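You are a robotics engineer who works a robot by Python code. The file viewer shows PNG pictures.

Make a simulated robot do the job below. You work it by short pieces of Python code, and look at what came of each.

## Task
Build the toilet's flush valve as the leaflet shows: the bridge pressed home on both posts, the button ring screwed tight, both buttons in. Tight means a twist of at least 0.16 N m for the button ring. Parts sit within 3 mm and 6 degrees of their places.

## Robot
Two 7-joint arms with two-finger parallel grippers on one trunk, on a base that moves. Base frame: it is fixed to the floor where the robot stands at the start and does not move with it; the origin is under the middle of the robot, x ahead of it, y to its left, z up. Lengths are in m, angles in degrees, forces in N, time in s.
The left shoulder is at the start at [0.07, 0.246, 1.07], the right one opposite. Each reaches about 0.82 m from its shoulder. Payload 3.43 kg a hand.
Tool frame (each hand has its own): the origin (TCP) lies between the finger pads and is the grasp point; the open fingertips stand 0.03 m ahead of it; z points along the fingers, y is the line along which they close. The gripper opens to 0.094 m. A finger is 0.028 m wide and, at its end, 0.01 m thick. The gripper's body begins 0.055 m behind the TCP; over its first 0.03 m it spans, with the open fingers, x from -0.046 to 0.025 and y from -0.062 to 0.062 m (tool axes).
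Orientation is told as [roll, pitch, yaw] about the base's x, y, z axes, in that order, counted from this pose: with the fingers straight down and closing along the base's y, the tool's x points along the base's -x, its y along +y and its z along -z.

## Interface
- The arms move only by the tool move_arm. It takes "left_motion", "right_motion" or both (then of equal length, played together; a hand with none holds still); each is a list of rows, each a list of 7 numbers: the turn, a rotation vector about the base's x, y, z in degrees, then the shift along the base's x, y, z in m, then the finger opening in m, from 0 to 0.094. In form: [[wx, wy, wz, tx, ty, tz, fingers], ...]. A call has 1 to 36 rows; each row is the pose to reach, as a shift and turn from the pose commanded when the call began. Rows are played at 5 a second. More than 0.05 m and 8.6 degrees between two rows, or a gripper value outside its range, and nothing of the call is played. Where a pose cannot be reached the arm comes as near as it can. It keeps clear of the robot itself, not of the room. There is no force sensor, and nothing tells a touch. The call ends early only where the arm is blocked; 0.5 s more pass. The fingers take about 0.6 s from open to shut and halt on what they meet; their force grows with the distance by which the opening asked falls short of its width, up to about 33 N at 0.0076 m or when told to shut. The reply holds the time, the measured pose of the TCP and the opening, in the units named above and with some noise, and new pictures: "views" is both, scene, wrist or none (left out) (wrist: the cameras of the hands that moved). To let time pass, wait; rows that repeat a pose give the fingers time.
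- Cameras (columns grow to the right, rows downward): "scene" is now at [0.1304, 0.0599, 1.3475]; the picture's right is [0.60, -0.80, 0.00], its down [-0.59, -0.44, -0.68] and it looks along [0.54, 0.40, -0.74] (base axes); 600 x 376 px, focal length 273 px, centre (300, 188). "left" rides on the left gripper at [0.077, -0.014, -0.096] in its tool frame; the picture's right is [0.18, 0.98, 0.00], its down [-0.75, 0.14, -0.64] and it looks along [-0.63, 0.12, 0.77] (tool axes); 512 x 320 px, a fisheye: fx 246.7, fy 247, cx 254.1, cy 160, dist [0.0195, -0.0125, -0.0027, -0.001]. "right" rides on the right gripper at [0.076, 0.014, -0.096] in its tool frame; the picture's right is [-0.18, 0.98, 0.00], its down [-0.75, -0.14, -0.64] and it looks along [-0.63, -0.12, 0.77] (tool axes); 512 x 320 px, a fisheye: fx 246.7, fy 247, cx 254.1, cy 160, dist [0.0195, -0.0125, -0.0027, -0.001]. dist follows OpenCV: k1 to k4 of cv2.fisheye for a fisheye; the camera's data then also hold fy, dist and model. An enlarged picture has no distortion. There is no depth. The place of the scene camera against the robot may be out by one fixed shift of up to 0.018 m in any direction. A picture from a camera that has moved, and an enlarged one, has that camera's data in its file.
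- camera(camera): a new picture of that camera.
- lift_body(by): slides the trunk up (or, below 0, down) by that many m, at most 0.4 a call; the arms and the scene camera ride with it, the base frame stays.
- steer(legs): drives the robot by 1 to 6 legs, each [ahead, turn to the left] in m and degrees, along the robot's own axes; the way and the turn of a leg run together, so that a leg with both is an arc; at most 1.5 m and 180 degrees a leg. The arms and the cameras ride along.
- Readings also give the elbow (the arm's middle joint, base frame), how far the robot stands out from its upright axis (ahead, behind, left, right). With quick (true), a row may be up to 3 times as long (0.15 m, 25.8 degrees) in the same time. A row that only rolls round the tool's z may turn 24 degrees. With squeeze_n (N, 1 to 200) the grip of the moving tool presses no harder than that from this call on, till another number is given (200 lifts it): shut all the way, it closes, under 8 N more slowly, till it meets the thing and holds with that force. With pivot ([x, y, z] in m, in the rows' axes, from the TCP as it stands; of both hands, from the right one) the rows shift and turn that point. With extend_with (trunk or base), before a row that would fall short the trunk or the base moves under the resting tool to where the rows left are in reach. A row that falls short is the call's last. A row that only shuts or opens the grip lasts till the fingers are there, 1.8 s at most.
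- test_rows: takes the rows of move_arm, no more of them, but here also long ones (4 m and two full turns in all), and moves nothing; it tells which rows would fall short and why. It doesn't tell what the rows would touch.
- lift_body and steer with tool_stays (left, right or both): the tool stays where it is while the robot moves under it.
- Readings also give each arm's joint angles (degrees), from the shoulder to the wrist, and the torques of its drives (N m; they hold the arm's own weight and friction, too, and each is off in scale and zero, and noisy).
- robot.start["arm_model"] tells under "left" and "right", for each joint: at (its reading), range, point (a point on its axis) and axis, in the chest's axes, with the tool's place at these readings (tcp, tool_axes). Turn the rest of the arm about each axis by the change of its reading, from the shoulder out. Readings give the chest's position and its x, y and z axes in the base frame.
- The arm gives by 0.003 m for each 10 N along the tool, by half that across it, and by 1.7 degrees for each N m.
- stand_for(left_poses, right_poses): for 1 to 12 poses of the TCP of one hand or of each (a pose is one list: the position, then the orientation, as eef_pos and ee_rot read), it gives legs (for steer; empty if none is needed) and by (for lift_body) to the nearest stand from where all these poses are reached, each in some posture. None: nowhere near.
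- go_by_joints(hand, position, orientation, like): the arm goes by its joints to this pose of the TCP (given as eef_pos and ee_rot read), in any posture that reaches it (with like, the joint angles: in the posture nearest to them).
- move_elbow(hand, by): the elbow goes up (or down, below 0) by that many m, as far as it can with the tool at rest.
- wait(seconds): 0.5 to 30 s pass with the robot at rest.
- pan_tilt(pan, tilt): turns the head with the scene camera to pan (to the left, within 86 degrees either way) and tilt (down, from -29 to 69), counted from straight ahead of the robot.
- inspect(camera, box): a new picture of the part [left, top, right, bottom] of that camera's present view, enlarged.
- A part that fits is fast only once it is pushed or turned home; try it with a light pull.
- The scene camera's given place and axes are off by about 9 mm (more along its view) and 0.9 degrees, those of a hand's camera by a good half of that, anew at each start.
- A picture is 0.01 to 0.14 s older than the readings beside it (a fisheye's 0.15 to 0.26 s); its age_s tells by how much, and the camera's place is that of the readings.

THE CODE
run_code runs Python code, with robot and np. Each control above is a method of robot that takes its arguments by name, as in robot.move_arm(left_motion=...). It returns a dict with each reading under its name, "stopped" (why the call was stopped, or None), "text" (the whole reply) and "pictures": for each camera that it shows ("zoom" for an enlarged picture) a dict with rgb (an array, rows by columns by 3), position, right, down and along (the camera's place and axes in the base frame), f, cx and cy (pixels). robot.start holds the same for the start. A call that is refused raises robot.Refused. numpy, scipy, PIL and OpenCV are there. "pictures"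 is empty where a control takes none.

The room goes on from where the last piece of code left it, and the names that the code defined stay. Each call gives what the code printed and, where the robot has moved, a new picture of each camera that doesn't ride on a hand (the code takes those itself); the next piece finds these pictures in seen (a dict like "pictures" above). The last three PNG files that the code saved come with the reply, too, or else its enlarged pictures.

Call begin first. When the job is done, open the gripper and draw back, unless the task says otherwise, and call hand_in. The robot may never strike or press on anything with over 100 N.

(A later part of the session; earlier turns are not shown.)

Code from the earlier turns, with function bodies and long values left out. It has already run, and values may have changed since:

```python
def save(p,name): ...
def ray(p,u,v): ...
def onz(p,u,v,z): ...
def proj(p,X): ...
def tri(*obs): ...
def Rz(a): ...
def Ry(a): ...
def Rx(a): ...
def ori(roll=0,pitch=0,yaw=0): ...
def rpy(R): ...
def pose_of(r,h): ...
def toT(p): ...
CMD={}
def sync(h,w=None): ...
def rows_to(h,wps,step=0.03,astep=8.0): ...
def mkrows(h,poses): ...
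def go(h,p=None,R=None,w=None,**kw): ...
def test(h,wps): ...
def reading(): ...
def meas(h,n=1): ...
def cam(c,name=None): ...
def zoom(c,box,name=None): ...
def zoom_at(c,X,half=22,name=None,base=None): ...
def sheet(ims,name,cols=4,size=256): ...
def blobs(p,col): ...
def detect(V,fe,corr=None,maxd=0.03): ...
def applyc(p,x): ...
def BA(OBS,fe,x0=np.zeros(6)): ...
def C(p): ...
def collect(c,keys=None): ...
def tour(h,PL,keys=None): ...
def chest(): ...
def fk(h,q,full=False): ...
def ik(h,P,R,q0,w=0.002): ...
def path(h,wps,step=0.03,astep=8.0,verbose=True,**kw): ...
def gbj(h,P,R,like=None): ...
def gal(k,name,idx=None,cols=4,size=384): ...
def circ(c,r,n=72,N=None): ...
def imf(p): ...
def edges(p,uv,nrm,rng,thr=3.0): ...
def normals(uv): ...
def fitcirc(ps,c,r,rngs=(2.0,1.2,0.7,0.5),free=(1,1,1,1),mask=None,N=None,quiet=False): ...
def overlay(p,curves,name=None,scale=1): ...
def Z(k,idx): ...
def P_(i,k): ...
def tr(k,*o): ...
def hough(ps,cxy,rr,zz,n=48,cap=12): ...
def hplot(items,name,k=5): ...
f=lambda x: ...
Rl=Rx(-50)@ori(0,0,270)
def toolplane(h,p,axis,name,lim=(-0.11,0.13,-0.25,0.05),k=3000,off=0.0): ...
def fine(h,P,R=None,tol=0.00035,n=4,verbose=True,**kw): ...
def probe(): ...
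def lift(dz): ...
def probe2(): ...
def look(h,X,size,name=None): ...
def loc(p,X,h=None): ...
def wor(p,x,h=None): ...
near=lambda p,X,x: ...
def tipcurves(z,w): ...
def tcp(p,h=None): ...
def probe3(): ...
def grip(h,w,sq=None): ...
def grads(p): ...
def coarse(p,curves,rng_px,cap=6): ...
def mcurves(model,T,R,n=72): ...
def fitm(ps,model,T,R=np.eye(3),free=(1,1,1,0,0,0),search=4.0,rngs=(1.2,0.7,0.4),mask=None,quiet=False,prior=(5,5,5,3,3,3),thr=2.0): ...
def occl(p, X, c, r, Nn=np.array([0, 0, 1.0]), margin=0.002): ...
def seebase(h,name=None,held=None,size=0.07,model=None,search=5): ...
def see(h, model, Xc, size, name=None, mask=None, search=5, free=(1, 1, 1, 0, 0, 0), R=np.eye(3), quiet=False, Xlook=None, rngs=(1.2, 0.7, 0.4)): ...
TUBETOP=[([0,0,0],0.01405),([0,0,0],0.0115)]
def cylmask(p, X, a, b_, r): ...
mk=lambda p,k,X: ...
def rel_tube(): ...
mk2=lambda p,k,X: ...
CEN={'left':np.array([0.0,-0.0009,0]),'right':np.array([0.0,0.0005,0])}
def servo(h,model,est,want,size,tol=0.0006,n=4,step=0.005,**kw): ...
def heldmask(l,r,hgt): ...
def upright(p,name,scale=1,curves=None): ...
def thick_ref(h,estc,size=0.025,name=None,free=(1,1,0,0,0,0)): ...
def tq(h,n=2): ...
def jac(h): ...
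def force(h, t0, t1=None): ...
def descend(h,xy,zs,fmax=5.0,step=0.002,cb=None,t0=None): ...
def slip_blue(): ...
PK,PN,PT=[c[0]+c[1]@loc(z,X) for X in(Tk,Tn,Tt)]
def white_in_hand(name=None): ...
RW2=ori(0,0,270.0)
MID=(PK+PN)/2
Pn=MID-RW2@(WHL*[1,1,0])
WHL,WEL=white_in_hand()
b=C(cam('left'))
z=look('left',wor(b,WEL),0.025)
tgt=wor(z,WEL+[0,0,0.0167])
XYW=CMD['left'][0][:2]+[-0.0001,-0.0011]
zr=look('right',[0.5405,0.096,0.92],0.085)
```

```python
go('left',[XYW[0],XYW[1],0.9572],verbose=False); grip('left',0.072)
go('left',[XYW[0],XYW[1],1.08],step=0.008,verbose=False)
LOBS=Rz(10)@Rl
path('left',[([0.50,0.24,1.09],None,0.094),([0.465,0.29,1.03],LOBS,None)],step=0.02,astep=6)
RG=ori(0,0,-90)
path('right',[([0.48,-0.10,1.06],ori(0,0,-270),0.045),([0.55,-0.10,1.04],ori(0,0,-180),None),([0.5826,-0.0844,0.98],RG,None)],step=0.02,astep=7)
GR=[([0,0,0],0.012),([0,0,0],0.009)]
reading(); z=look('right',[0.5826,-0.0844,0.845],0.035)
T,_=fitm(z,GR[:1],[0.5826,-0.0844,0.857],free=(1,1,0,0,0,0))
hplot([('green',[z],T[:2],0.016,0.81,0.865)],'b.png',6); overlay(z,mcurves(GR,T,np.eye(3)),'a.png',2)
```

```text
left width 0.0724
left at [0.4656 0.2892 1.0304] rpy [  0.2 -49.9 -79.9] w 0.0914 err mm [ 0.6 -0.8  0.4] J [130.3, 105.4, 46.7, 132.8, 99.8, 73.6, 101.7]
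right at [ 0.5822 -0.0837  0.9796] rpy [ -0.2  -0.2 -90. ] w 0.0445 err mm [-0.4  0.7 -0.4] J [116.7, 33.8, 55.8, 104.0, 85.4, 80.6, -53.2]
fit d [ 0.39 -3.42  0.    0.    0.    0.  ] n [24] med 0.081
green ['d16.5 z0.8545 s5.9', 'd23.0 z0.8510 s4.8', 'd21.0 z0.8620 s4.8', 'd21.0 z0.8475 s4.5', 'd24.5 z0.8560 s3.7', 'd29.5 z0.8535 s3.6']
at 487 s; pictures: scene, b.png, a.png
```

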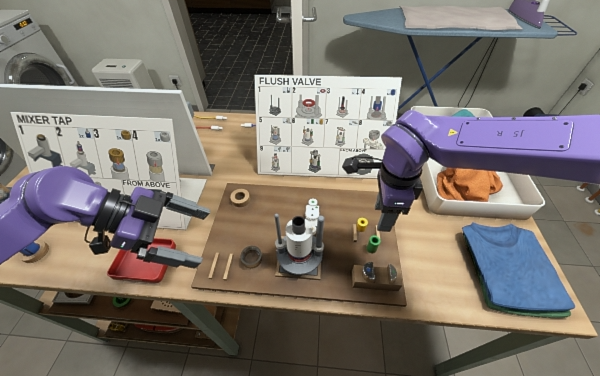

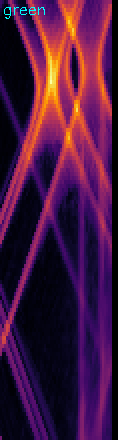

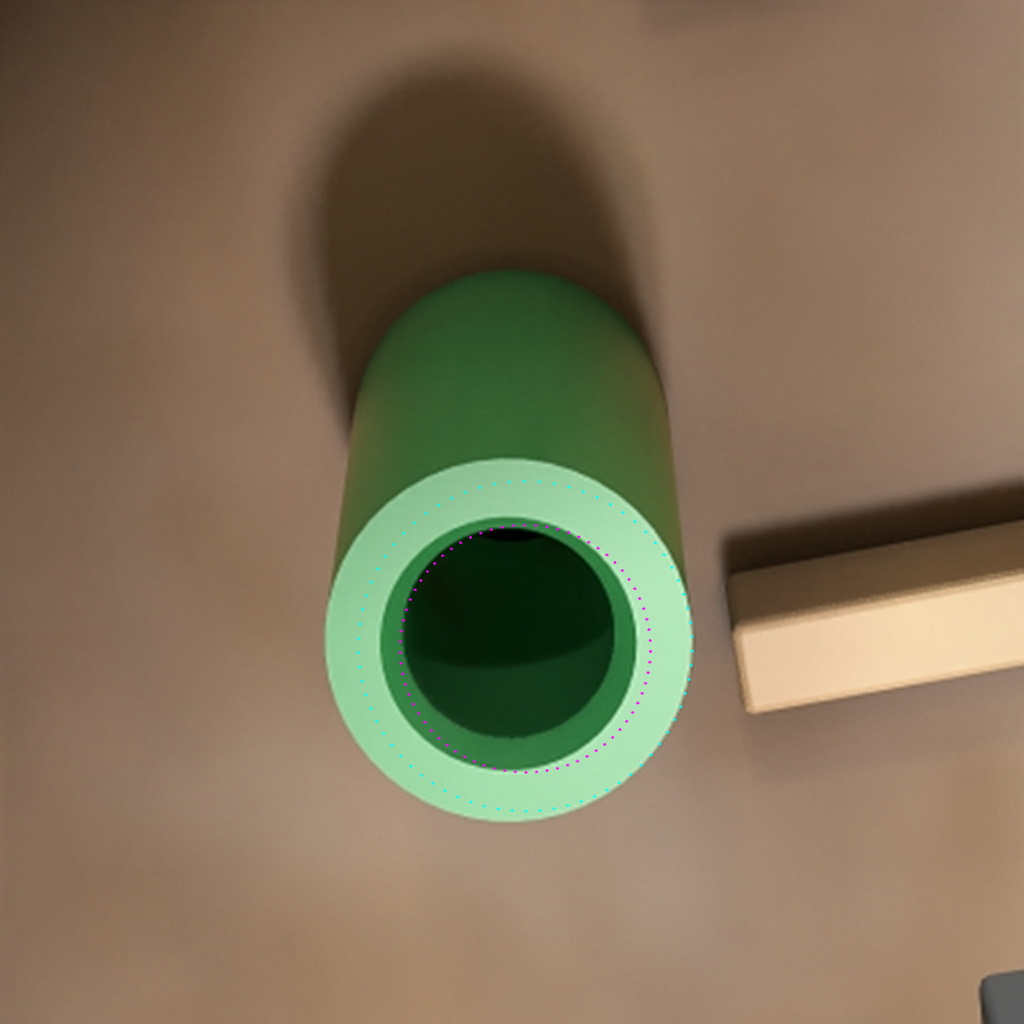

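```python
X0=onz(z,509/2,640/2,0.857)
xg=fitcirc([z],X0,0.0132,free=(1,1,0,1),rngs=(0.7,0.4))
sg=C(zoom('scene',[345,210,395,260]))
zy=look('right',[0.6431,-0.0595,0.835],0.03,'a.png')
save(sg,'b.png')
gal('green','c.png',cols=5,size=300)
print(fitcirc([z]+Z('green',[10,11,15,18,19]),xg[:3],xg[3],rngs=(2,1.2,0.7)))
```

```text
c [ 0.5819 -0.0873  0.857 ] dia mm 26.34 n 72 med 0.01
green [10, 11, 14, 15, 16, 17, 18, 19]
c [ 0.582  -0.0851  0.8625] dia mm 25.92 n 380 med 0.12
[ 0.582  -0.0851  0.8625  0.013 ]
at 487 s; pictures: a.png, b.png, c.png
```

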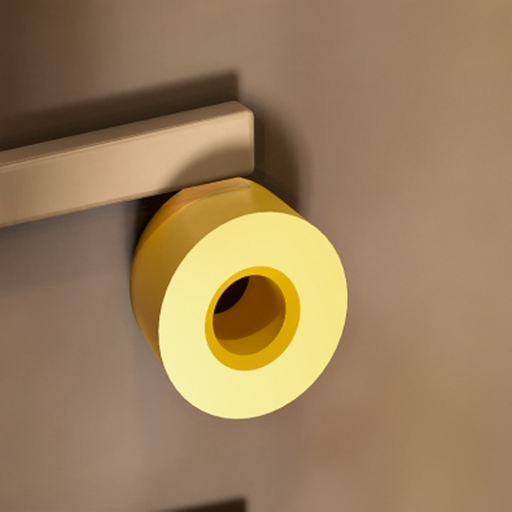

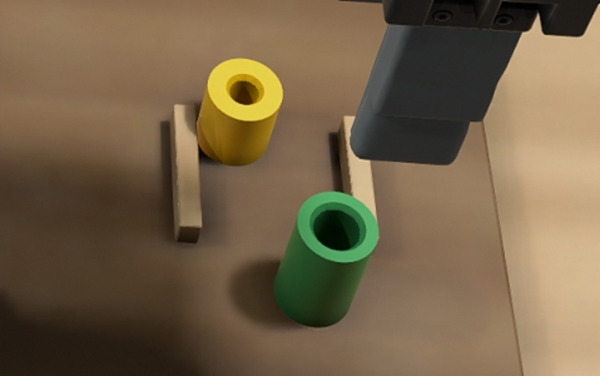

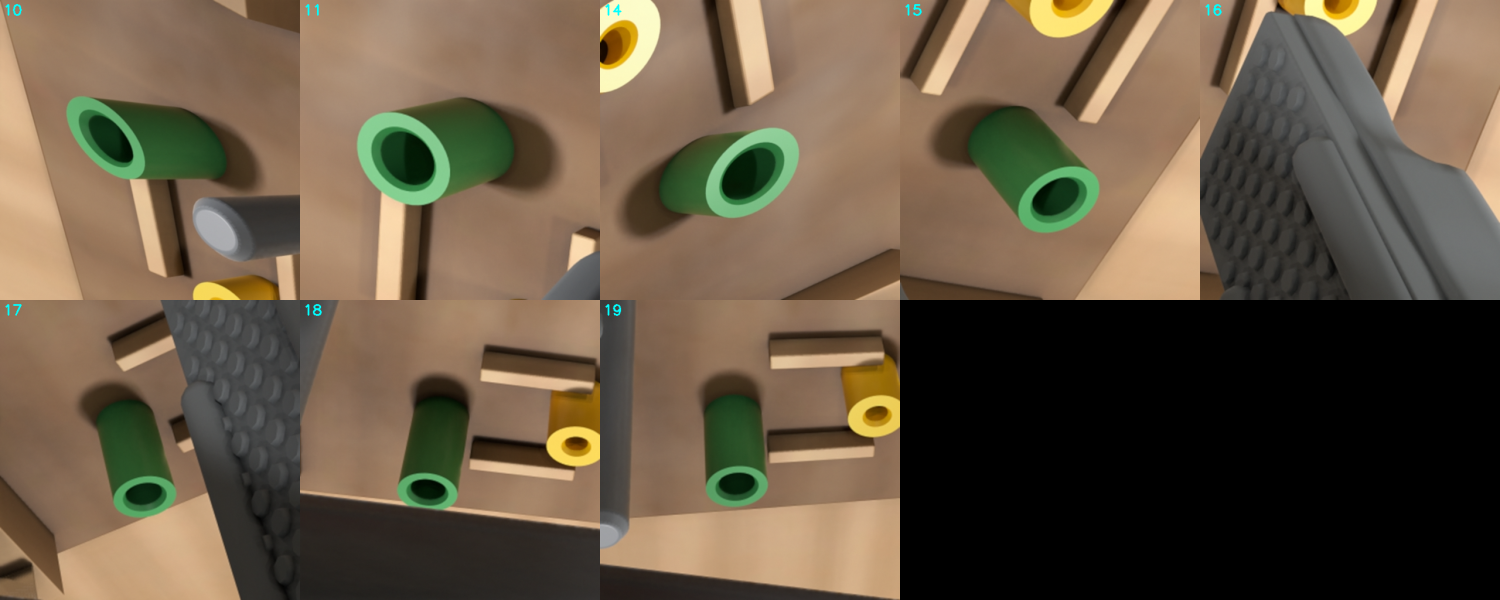

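```python
X0=onz(z,509/2,640/2,0.8625)
xg=fitcirc([z],X0,0.0129,free=(1,1,0,1),rngs=(0.7,0.4)); xg2=fitcirc([z],X0,0.009,free=(1,1,0,1),rngs=(0.7,0.4)); xg3=fitcirc([z],xg[:3]-[0,0,0.0025],0.0075,free=(0,0,1,1),rngs=(0.5,0.3))
GR=[([0,0,0],xg[3]),([0,0,0],xg2[3])]
est=CMD['right'][0]+CMD['right'][1]@loc(z,xg[:3]); print(est)
go('right',[est[0],est[1],0.905],step=0.008,verbose=False)
z,T,l,est=see('right',GR,est,0.03)
z,T,l,est=servo('right',GR,est,CEN['right']+[0.002,0,0.016],0.03)
grip('right',0.032); grip('right',0.0,18)
go('right',CMD['right'][0]+[0,0,0.03],step=0.006)
z,T,GL,e=see('right',GR,est+[0,0,0.03],0.04,name='a.png')
_,Rb=fitm(z,GR,T,free=(1,1,1,1,1,0),search=0)
```

```text
c [ 0.5823 -0.0852  0.8625] dia mm 25.68 n 72 med 0.01
c [ 0.5823 -0.0852  0.8625] dia mm 17.93 n 72 med 0.01
c [ 0.5823 -0.0852  0.8603] dia mm 14.96 n 72 med 0.01
[ 0.5815 -0.0866  0.8626]
fit d [-0.17  0.76 -0.65  0.    0.    0.  ] n [72, 71] med 0.015
cmd [ 0.5815 -0.0866  0.905 ] loc [ 0.76 -0.17 43.02] est [ 0.5813 -0.0858  0.862 ] tq [16.69, 1.58, 6.91, -0.88, -0.09, -0.06, -0.03]
cmd [ 0.5808 -0.0878  0.878 ] loc [ 0.1   0.42 16.5 ] est [ 0.5813 -0.0877  0.8615] tq [17.42, 1.81, 6.87, -0.93, -0.05, -0.09, -0.06]
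cmd [ 0.5808 -0.0897  0.8775] loc [ 1.87  0.12 16.53] est [ 0.5809 -0.0879  0.861 ] tq [17.11, 1.3, 7.12, -0.91, -0.07, -0.07, -0.05]
right width 0.0325
right width 0.0245
right at [ 0.58   -0.0892  0.9068] rpy [ -0.3  -0.4 -90.2] w 0.0245 err mm [-0.8  0.5 -0.7] J [108.6, 32.6, 52.9, 102.3, 81.1, 72.4, -48.4]
fit d [ 0.25 -0.28  0.17  0.    0.    0.  ] n [63, 59] med 0.038
cmd [ 0.5808 -0.0897  0.9075] loc [ 1.58  0.37 16.36] est [ 0.5811 -0.0881  0.8911] tq [16.79, 0.45, 6.9, -1.35, -0.04, -0.11, -0.05]
fit d [0.07 0.28 0.44 0.69 0.25 0.  ] n [65, 61] med 0.032
at 498 s; pictures: scene, a.png
```

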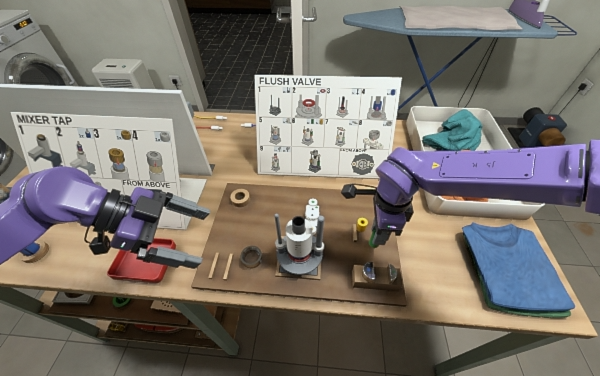

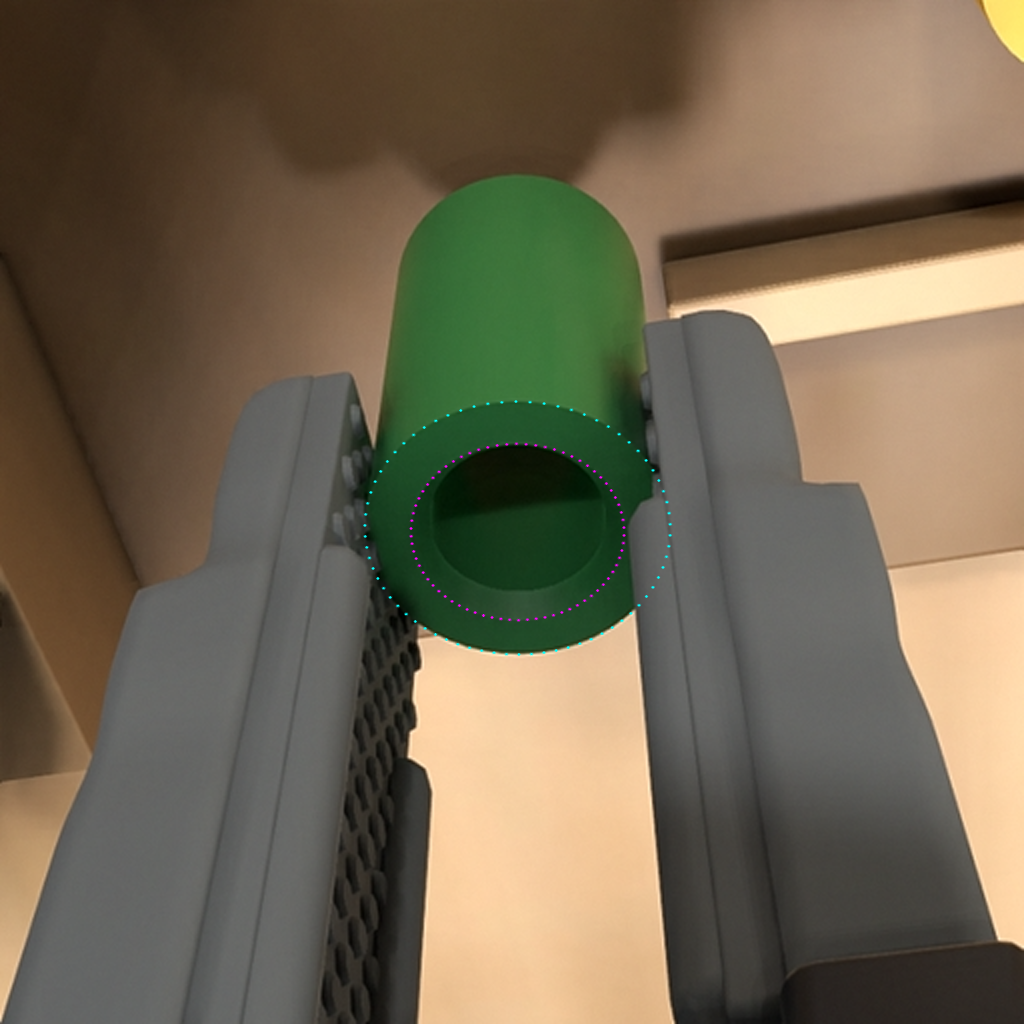

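```python
def over_post(h,HL,hgt,rad,post0,rpost,z_hi=1.125):
    R=CMD[h][1]; Pn=np.array(post0)-R@(HL*[1,1,0])
    path(h,[([CMD[h][0][0],CMD[h][0][1],z_hi],None,None),([Pn[0],Pn[1],z_hi],None,None)],step=0.015)
    hm=heldmask(HL,rad,hgt)
    z,Tp,l,e=see(h,[([0,0,0],rpost)],post0,0.05,mask=hm,free=(1,1,0,0,0,0),search=4,rngs=(0.7,0.4),Xlook=np.array([0,(0.096-post0[1])/2,0]))
    Tt,_=fitm(z,TUBETOP,Tp+np.array([0,0.045*np.sign(0.096-post0[1]),-0.0195]),free=(1,1,0,0,0,0)); off=Tp-Tt; print('post - tube',off*1000)
    overlay(z,[circ(Tp,rpost)]+mcurves(TUBETOP,Tt,np.eye(3)),'a.png',2)
    return e,off
def align_post(h,HL,hgt,e,off,gap=0.004,tol=0.5,n=5):
    R=CMD[h][1]; tc=e-off
    for i in range(n):
        Pn=tc+off-R@(HL+[0,0,hgt+gap]); go(h,Pn,step=0.008,verbose=False)
        z,T,l,e2=see(h,TUBETOP,tc,0.03,quiet=True,free=(1,1,0,0,0,0))
        err=(wor(z,HL+[0,0,hgt])-(T+off))*1000; print('bottom - post top',err.round(2))
        if np.abs(err[:2]).max()<tol: break
        tc=e2 if i==0 else 0.35*tc+0.65*e2
e,off=over_post('right',GL,0.045,0.0129,[0.5397,0.0515,1.0005],0.00492)
align_post('right',GL,0.045,e,off)
zl=look('left',[0.5405,0.051,1.005],0.035); upright(zl,'b.png',2)
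zs=C(zoom('scene',[295,190,345,235],'c.png'))
```

```text
right at [0.5395 0.0495 1.1252] rpy [ -0.2   0.  -90.2] w 0.0245 err mm [ 0.2 -0.4  0.2] J [127.5, 16.3, 69.9, 95.4, 96.4, 96.5, -49.9]
fit d [ 2.24 -0.95  0.    0.    0.    0.  ] n [63] med 0.108
cmd [0.5393 0.0499 1.125 ] loc [  0.64   2.61 124.49] est [0.5419 0.0506 1.0005] tq [15.86, 4.1, 6.35, -3.98, -0.06, -0.09, -0.06]
fit d [-0.58 -0.68  0.    0.    0.    0.  ] n [71, 66] med 0.121
post - tube [  0.5765 -44.321   19.5   ]
cmd [0.5416 0.049  1.0659] loc [45.54 -0.98 84.86] est [0.5406 0.0945 0.981 ] tq [15.99, 3.42, 6.95, -3.87, -0.06, -0.05, -0.05]
bottom - post top [0.76 0.33 3.94]
cmd [0.5408 0.0486 1.0659] loc [46.38 -0.21 84.87] est [0.5406 0.095  0.981 ] tq [16.0, 3.42, 6.86, -3.62, -0.02, -0.08, -0.02]
bottom - post top [-0.15 -0.52  3.91]
cmd [0.5408 0.0489 1.0659] loc [46.39 -0.25 84.87] est [0.5406 0.0953 0.981 ] tq [15.85, 3.33, 6.91, -3.41, -0.09, -0.04, 0.01]
bottom - post top [-0.12 -0.53  3.9 ]
cmd [0.5408 0.0492 1.0659] loc [45.17 -0.28 84.87] est [0.5405 0.0944 0.981 ] tq [16.05, 3.33, 6.52, -3.13, -0.01, -0.09, -0.01]
bottom - post top [0.01 0.7  3.93]
cmd [0.5407 0.0487 1.0659] loc [45.19 -0.29 84.88] est [0.5404 0.0939 0.981 ] tq [16.01, 3.33, 6.67, -3.5, 0.01, -0.08, -0.05]
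bottom - post top [0.02 0.69 3.93]
at 510 s; pictures: scene, a.png, b.png, c.png
```

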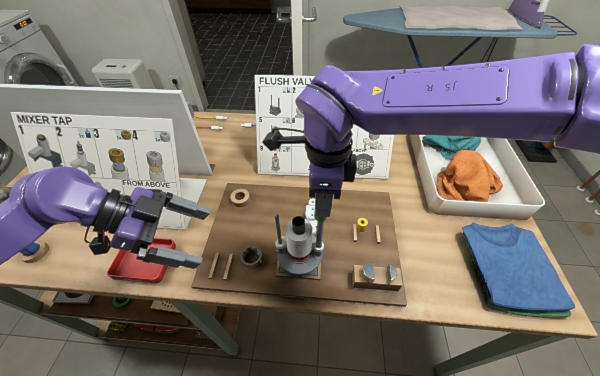

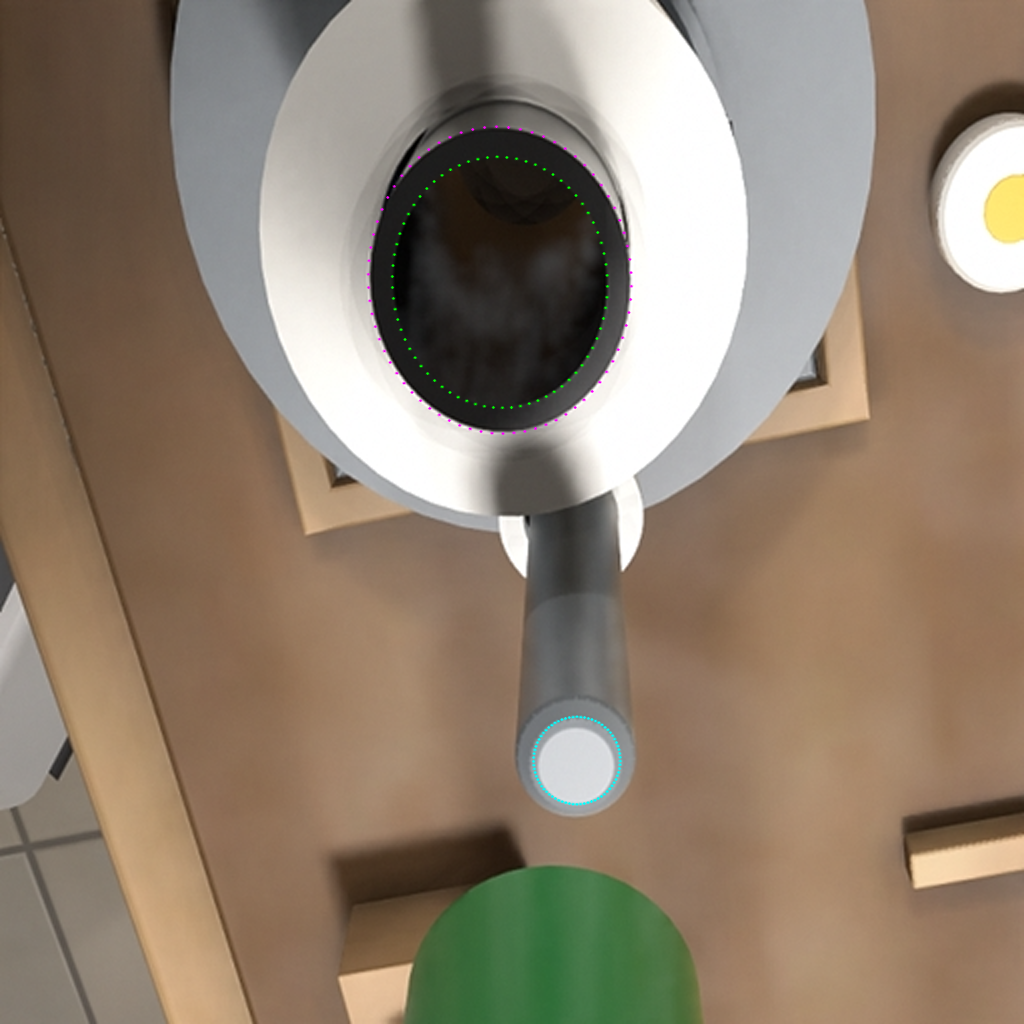

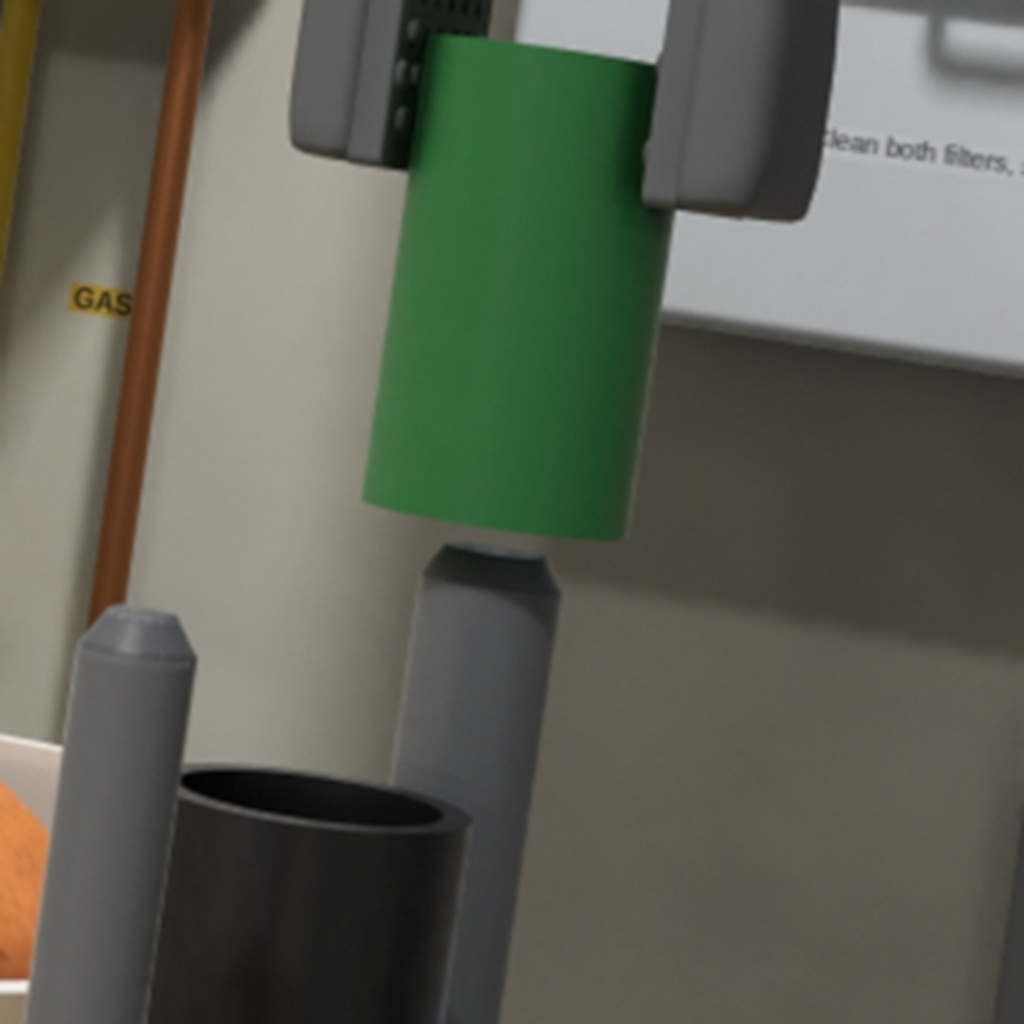

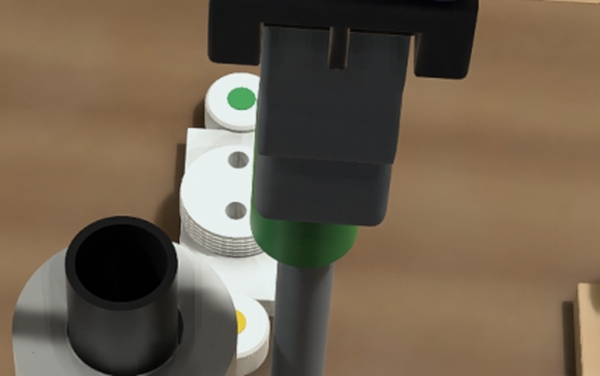

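```python
XY=np.array([0.5407,0.0487])
ok=descend('right',XY,[1.062,1.06,1.058,1.055,1.05,1.045,1.04,1.03,1.02,1.01,1.0,0.99,0.984,0.98,0.97,0.962,0.957,0.954,0.952,0.9505,0.949,0.9478],step=0.002,fmax=3.5)
zs=C(zoom('scene',[280,215,345,275],'c.png'))
zl=look('left',[0.5405,0.07,0.94],0.08); upright(zl,'b.png',2)
b=C(cam('right','a.png'))
```

```text
z 1.0620 F [0.1 0.  0. ] M [-0.02  0.07  0.01]
z 1.0600 F [ 0.2  0.5 -0.6] M [-0.06  0.03 -0.06]
z 1.0580 F [-0.1 -0.2  0.1] M [ 0.01 -0.02  0.01]
z 1.0550 F [ 0.7 -0.8  0.2] M [ 0.03  0.02 -0.04]
z 1.0500 F [0.5 0.7 0.4] M [-0.07  0.18  0.04]
z 1.0450 F [-0.4 -1.3  0.4] M [ 0.23 -0.01  0.02]
z 1.0400 F [ 1.   1.4 -0.2] M [-0.26  0.16 -0.01]
z 1.0300 F [ 1.6  1.  -0.5] M [-0.22  0.32  0.01]
z 1.0200 F [ 1.5  1.3 -0.4] M [-0.18  0.27 -0.01]
z 1.0100 F [ 1.9  1.9 -0.2] M [-0.3   0.36  0.02]
z 1.0000 F [ 1.5  0.9 -0.5] M [-0.15  0.32  0.  ]
z 0.9900 F [ 1.9  1.1 -1.2] M [-0.18  0.36  0.02]
z 0.9840 F [ 3.   1.6 -0.7] M [-0.27  0.57 -0.03]
z 0.9800 F [ 1.9  1.8 -0.3] M [-0.28  0.37 -0.01]
z 0.9700 F [2.6 0.7 0. ] M [-0.13  0.48 -0.  ]
z 0.9620 F [ 2.8  1.6 -1. ] M [-0.24  0.51 -0.02]
z 0.9570 F [ 3.5  1.4 -0.9] M [-0.22  0.66  0.02]
z 0.9540 F [ 4.   1.1 -1.1] M [-0.15  0.74 -0.  ]
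z 0.9520 F [ 3.3  1.8 -0.6] M [-0.23  0.67  0.02]
z 0.9505 F [ 4.2  2.1 -1.3] M [-0.33  0.76 -0.02]
z 0.9490 F [3.1 0.7 4.1] M [-0.23  0.61 -0.01]
held up
at 554 s; pictures: scene, c.png, b.png, a.png
```

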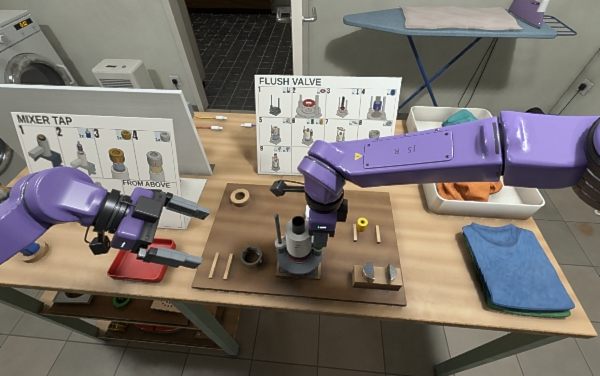

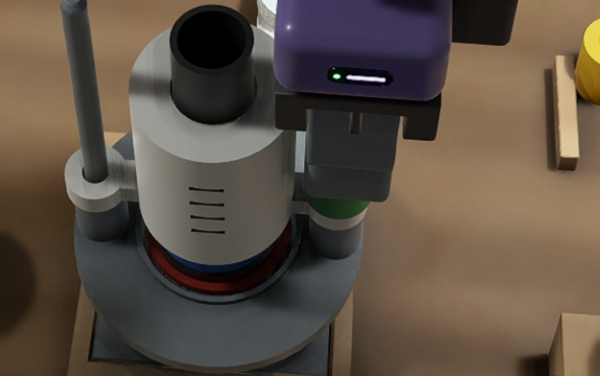

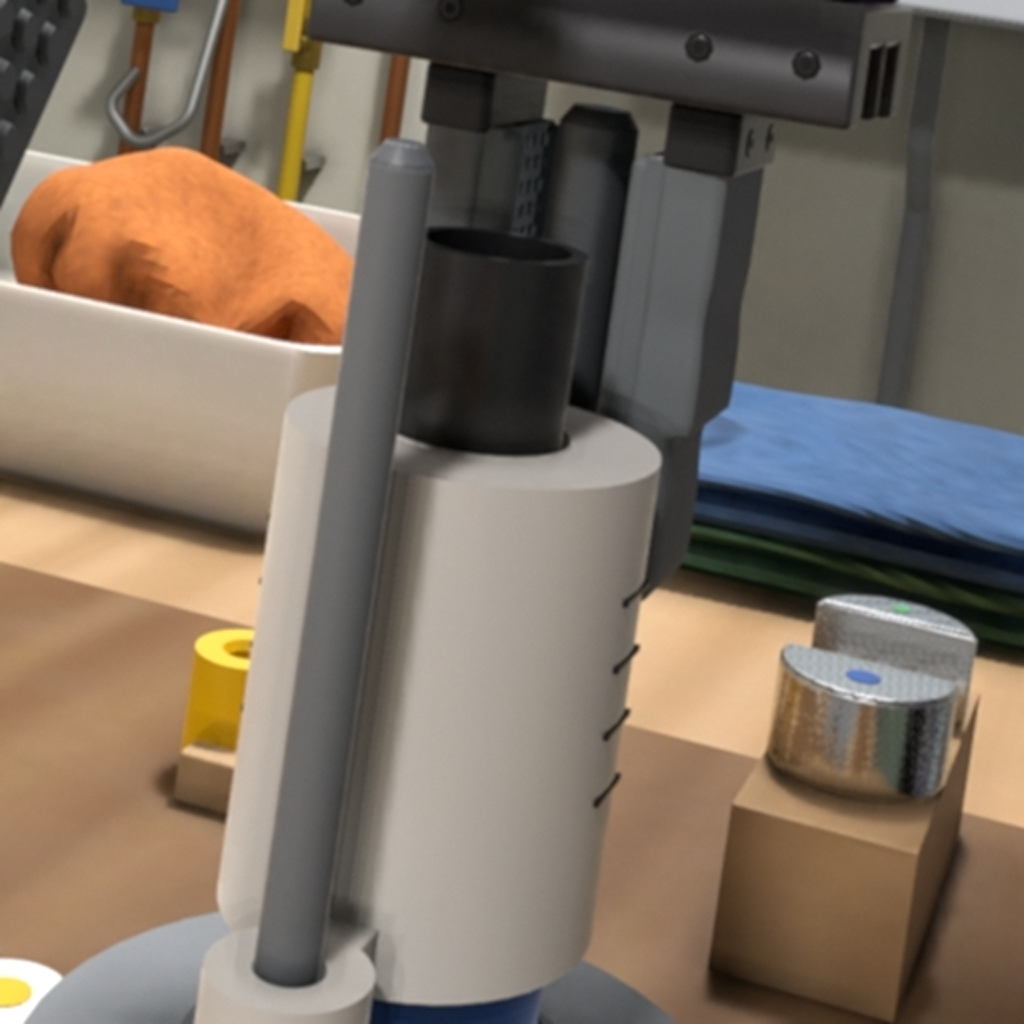

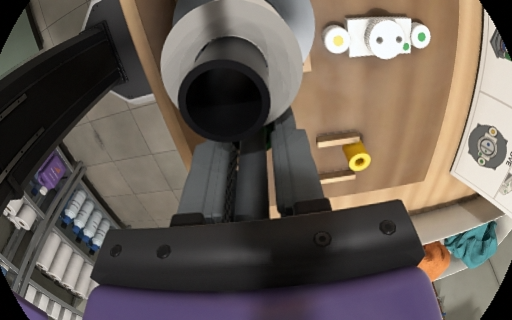

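```python
go('right',[XY[0],XY[1],0.9505],verbose=False); grip('right',0.034)
go('right',[XY[0],XY[1],1.06],step=0.008,verbose=False)
zs=C(zoom('scene',[265,205,345,280],'c.png'))
RY=ori(0,0,-270)
path('right',[([0.60,-0.04,1.06],ori(0,0,-180),0.045),([0.643,-0.06,1.0],RY,None),([0.643,-0.06,0.96],RY,None)],step=0.02,astep=7)
reading(); zy2=look('right',[0.6431,-0.0595,0.845],0.03)
X0=onz(zy,254,315,0.848)
T,_=fitm(zy2,[([0,0,0],0.0129)],X0,free=(1,1,0,0,0,0))
xy_=fitcirc([zy,zy2],(X0+T)/2,0.0129,rngs=(2,1.2,0.7))
x1=fitcirc([zy2],T,0.0129,free=(1,1,0,1),rngs=(0.7,0.4));x2=fitcirc([zy2],T,0.0065,free=(1,1,0,1),rngs=(0.7,0.4))
overlay(zy2,[circ(x1[:3],x1[3]),circ(x2[:3],x2[3])],'a.png',2)
```

```text
right width 0.034
right at [ 0.6421 -0.0604  0.9593] rpy [ 0.1 -0.1 90. ] w 0.0454 err mm [-0.9 -0.4 -0.7] J [110.8, 23.0, 55.1, 86.0, 90.7, 78.6, 119.7]
fit d [-0.02  1.61  0.    0.    0.    0.  ] n [72] med 0.097
c [ 0.6422 -0.0606  0.851 ] dia mm 25.34 n 144 med 0.08
c [ 0.643  -0.0594  0.848 ] dia mm 25.60 n 72 med 0.01
c [ 0.643  -0.0594  0.848 ] dia mm 12.97 n 72 med 0.01
at 566 s; pictures: scene, c.png, a.png
```

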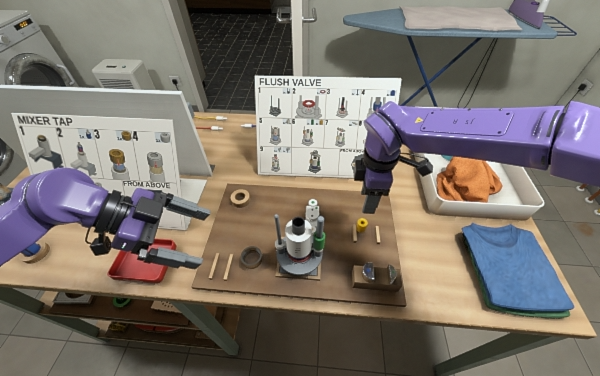

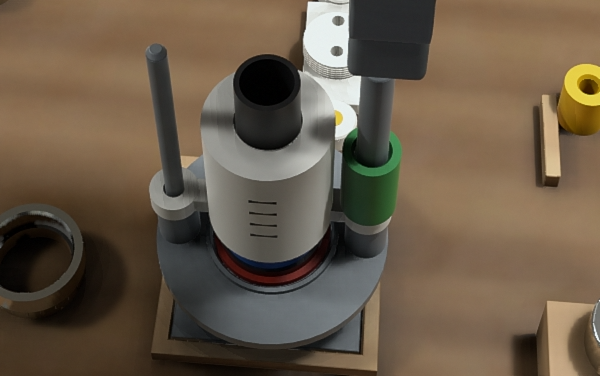

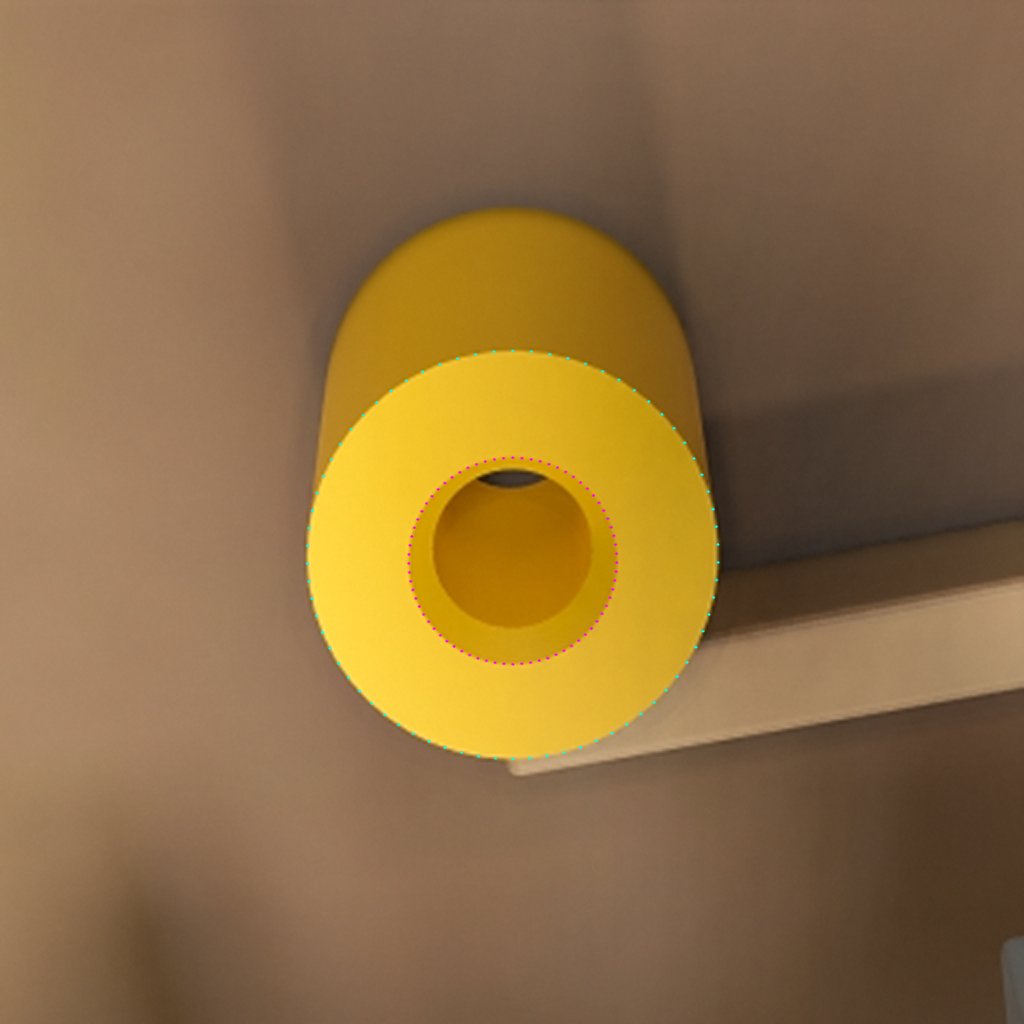

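```python
YE=[([0,0,0],0.01284),([0,0,0],0.0065)]
est=CMD['right'][0]+CMD['right'][1]@loc(zy2,x1[:3])
go('right',[est[0],est[1],0.89],step=0.008,verbose=False)
z,T,l,est=see('right',YE,est,0.03)
z,T,l,est=servo('right',YE,est,CEN['right']+[0.002,0,0.0212],0.03)
grip('right',0.032); grip('right',0.0,18)
go('right',CMD['right'][0]+[0,0,0.03],step=0.006)
z,T,YL,e=see('right',YE,est+[0,0,0.03],0.04,name='b.png')
_,Rb=fitm(z,YE,T,free=(1,1,1,1,1,0),search=0)
test('right',[([0.643,-0.06,1.125],None,None),([0.54,0.14,1.125],None,None),([0.54,0.14,0.946],None,None)])
```

```text
fit d [ 0.09 -0.19 -1.85  0.    0.    0.  ] n [72, 70] med 0.009
cmd [ 0.6415 -0.0612  0.89  ] loc [ 0.2  -0.08 42.56] est [ 0.6416 -0.0614  0.8474] tq [19.29, 1.81, 6.65, -1.2, -0.05, -0.06, -0.04]
cmd [ 0.6421 -0.0594  0.8686] loc [ 1.78 -0.11 20.99] est [ 0.6422 -0.0611  0.8477] tq [19.45, 1.84, 6.23, -1.81, -0.12, -0.06, -0.04]
cmd [ 0.6427 -0.0591  0.8689] loc [ 1.94  1.06 21.07] est [ 0.6417 -0.0611  0.8478] tq [19.25, 1.1, 6.25, -1.79, -0.12, 0.0, -0.01]
right width 0.0319
right width 0.0245
right at [ 0.6424 -0.0594  0.8978] rpy [ 0.1 -0.1 90. ] w 0.0245 err mm [-0.4 -0.3 -1.1] J [103.6, 21.4, 54.0, 83.4, 88.2, 72.6, 122.9]
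fit d [ 0.59 -0.13 -0.89  0.    0.    0.  ] n [63, 72] med 0.033
cmd [ 0.6427 -0.0591  0.8989] loc [ 2.06  0.47 21.96] est [ 0.6422 -0.0612  0.8769] tq [19.05, 0.95, 6.34, -2.0, -0.06, -0.07, 0.0]
fit d [-0.03 -0.11  0.18 -0.27 -0.77  0.  ] n [63, 72] med 0.017
every row is in reach
at 576 s; pictures: scene, b.png
```

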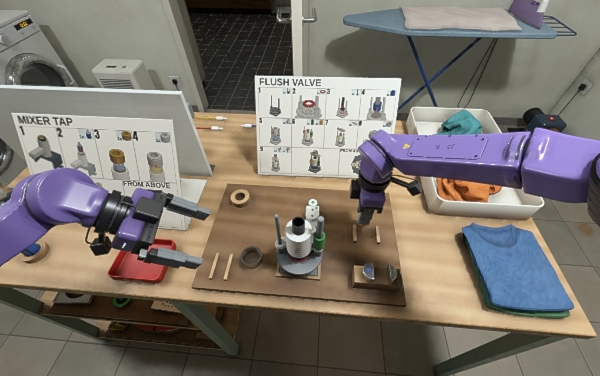

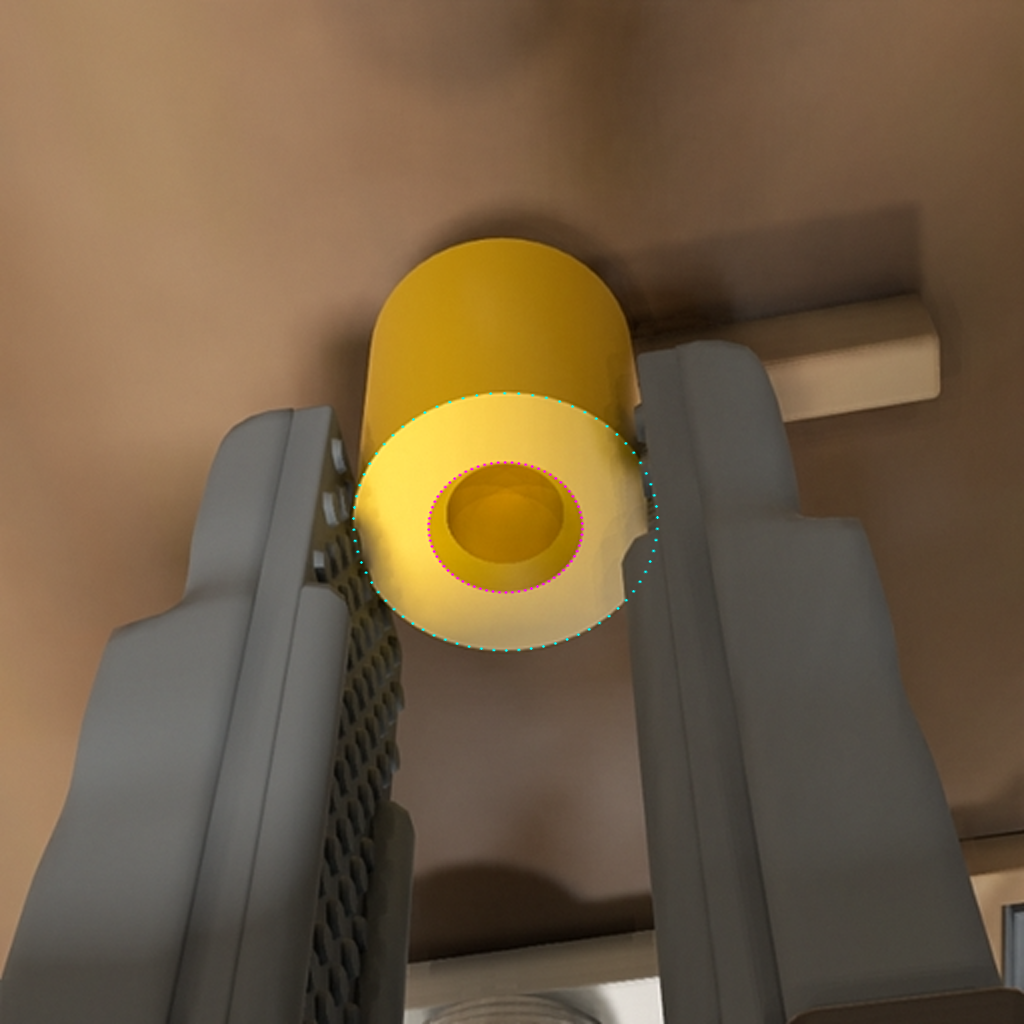

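```python
e,off=over_post('right',YL,0.030,0.0129,[0.5395,0.1410,1.0005],0.0026,z_hi=1.11)
align_post('right',YL,0.030,e,off,tol=0.6,n=3)
zl=look('left',[0.5405,0.141,1.005],0.03); upright(zl,'b.png',2)
zs=C(zoom('scene',[250,190,300,235],'c.png'))
```

```text
right at [0.5398 0.1424 1.1085] rpy [ 0.1 -0.1 90.1] w 0.0245 err mm [-0.2 -0.6 -1.5] J [124.4, -1.3, 70.2, 80.0, 99.7, 94.6, 132.5]
fit d [0.24 2.38 0.   0.   0.   0.  ] n [72] med 0.099
cmd [0.54   0.1431 1.11  ] loc [ -0.31   0.22 109.49] est [0.5398 0.1434 1.0005] tq [16.1, 6.14, 5.77, -4.46, -0.07, -0.04, -0.03]
fit d [0.3  0.55 0.   0.   0.   0.  ] n [71, 72] med 0.024
post - tube [-0.2967 44.4469 19.5   ]
cmd [0.5402 0.1454 1.0565] loc [48.03 -0.08 75.45] est [0.5403 0.0974 0.981 ] tq [16.13, 5.89, 6.47, -4.11, -0.12, -0.05, -0.06]
bottom - post top [-0.28  1.48  4.07]
cmd [0.5405 0.1439 1.0565] loc [46.09  0.3  75.46] est [0.5402 0.0978 0.981 ] tq [16.44, 4.91, 6.47, -3.83, -0.1, -0.05, -0.02]
bottom - post top [ 0.11 -0.46  4.07]
at 587 s; pictures: scene, a.png, b.png, c.png
```

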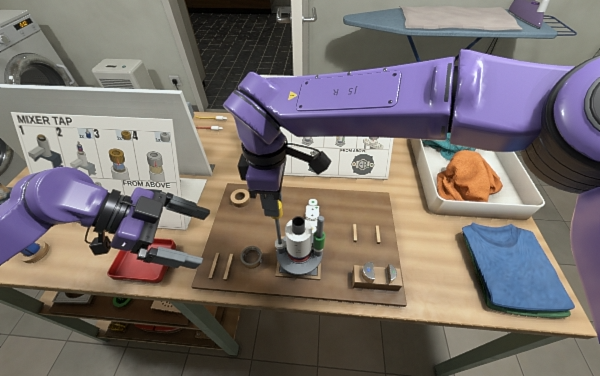

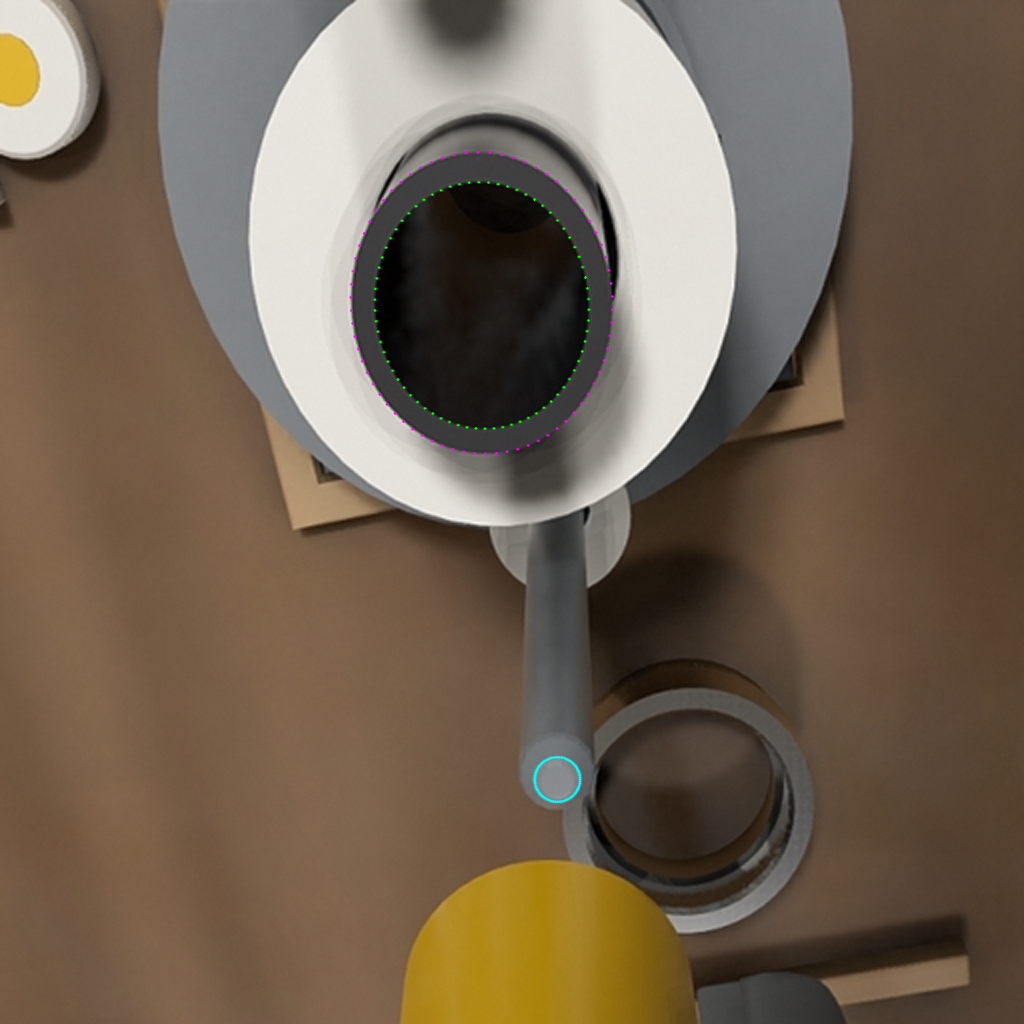

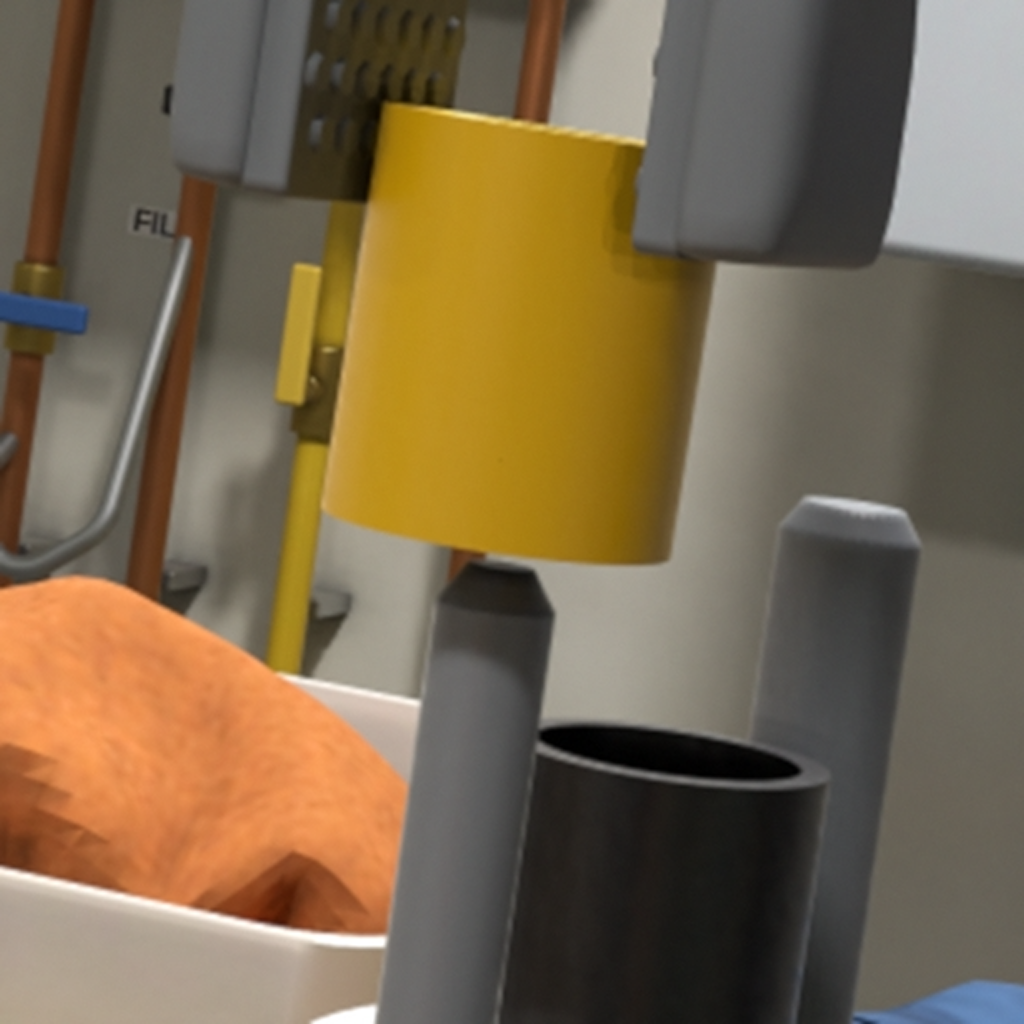

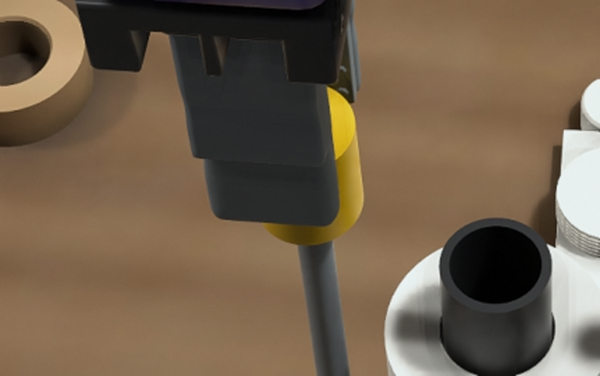

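```python
XY=np.array([0.5401,0.1441])
ok=descend('right',XY,[1.053,1.051,1.049,1.046,1.042,1.036,1.03,1.02,1.01,1.0,0.99,0.984,0.98,0.97,0.962,0.956,0.951,0.9485,0.947],step=0.002,fmax=3.5)
zl=look('left',[0.5405,0.141,0.945],0.075); upright(zl,'b.png',2)
```

```text
z 1.0530 F [-0.7 -0.1  0.4] M [ 0.   -0.12 -0.03]
z 1.0510 F [0.1 0.3 0.3] M [ 0.02  0.06 -0.02]
z 1.0490 F [ 0.7  0.3 -0.1] M [-0.03  0.09 -0.03]
z 1.0460 F [ 0.5  0.2 -0.2] M [-0.01  0.14  0.02]
z 1.0420 F [ 0.2 -0.3  0.2] M [0.02 0.06 0.02]
z 1.0360 F [0.2 0.4 0.1] M [-0.06  0.   -0.03]
z 1.0300 F [-0.4 -1.  -0.1] M [ 0.11 -0.06  0.  ]
z 1.0200 F [1.3 1.2 0.1] M [-0.19  0.22 -0.02]
z 1.0100 F [1.1 0.2 0.1] M [ 0.03  0.2  -0.01]
z 1.0000 F [ 1.   0.7 -0.3] M [-0.11  0.14 -0.01]
z 0.9900 F [ 0.7  0.2 -0.1] M [0.   0.11 0.03]
z 0.9840 F [ 0.4 -0.8 -0. ] M [0.21 0.11 0.04]
z 0.9800 F [ 0.5 -0.3  0.4] M [0.01 0.08 0.01]
z 0.9700 F [ 0.7 -0.7  0.4] M [ 0.1   0.14 -0.02]
z 0.9620 F [0.3 0.4 0. ] M [-0.02  0.09  0.01]
z 0.9560 F [ 1.   0.8 -0.1] M [-0.17  0.2   0.01]
z 0.9510 F [-0.2 -1.2 -0.1] M [ 0.12 -0.04  0.01]
z 0.9485 F [ 0.7  0.  -0.1] M [0.03 0.1  0.01]
z 0.9470 F [-0.2  1.   0.5] M [-0.08  0.05 -0.04]
at 627 s; pictures: scene, b.png
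```

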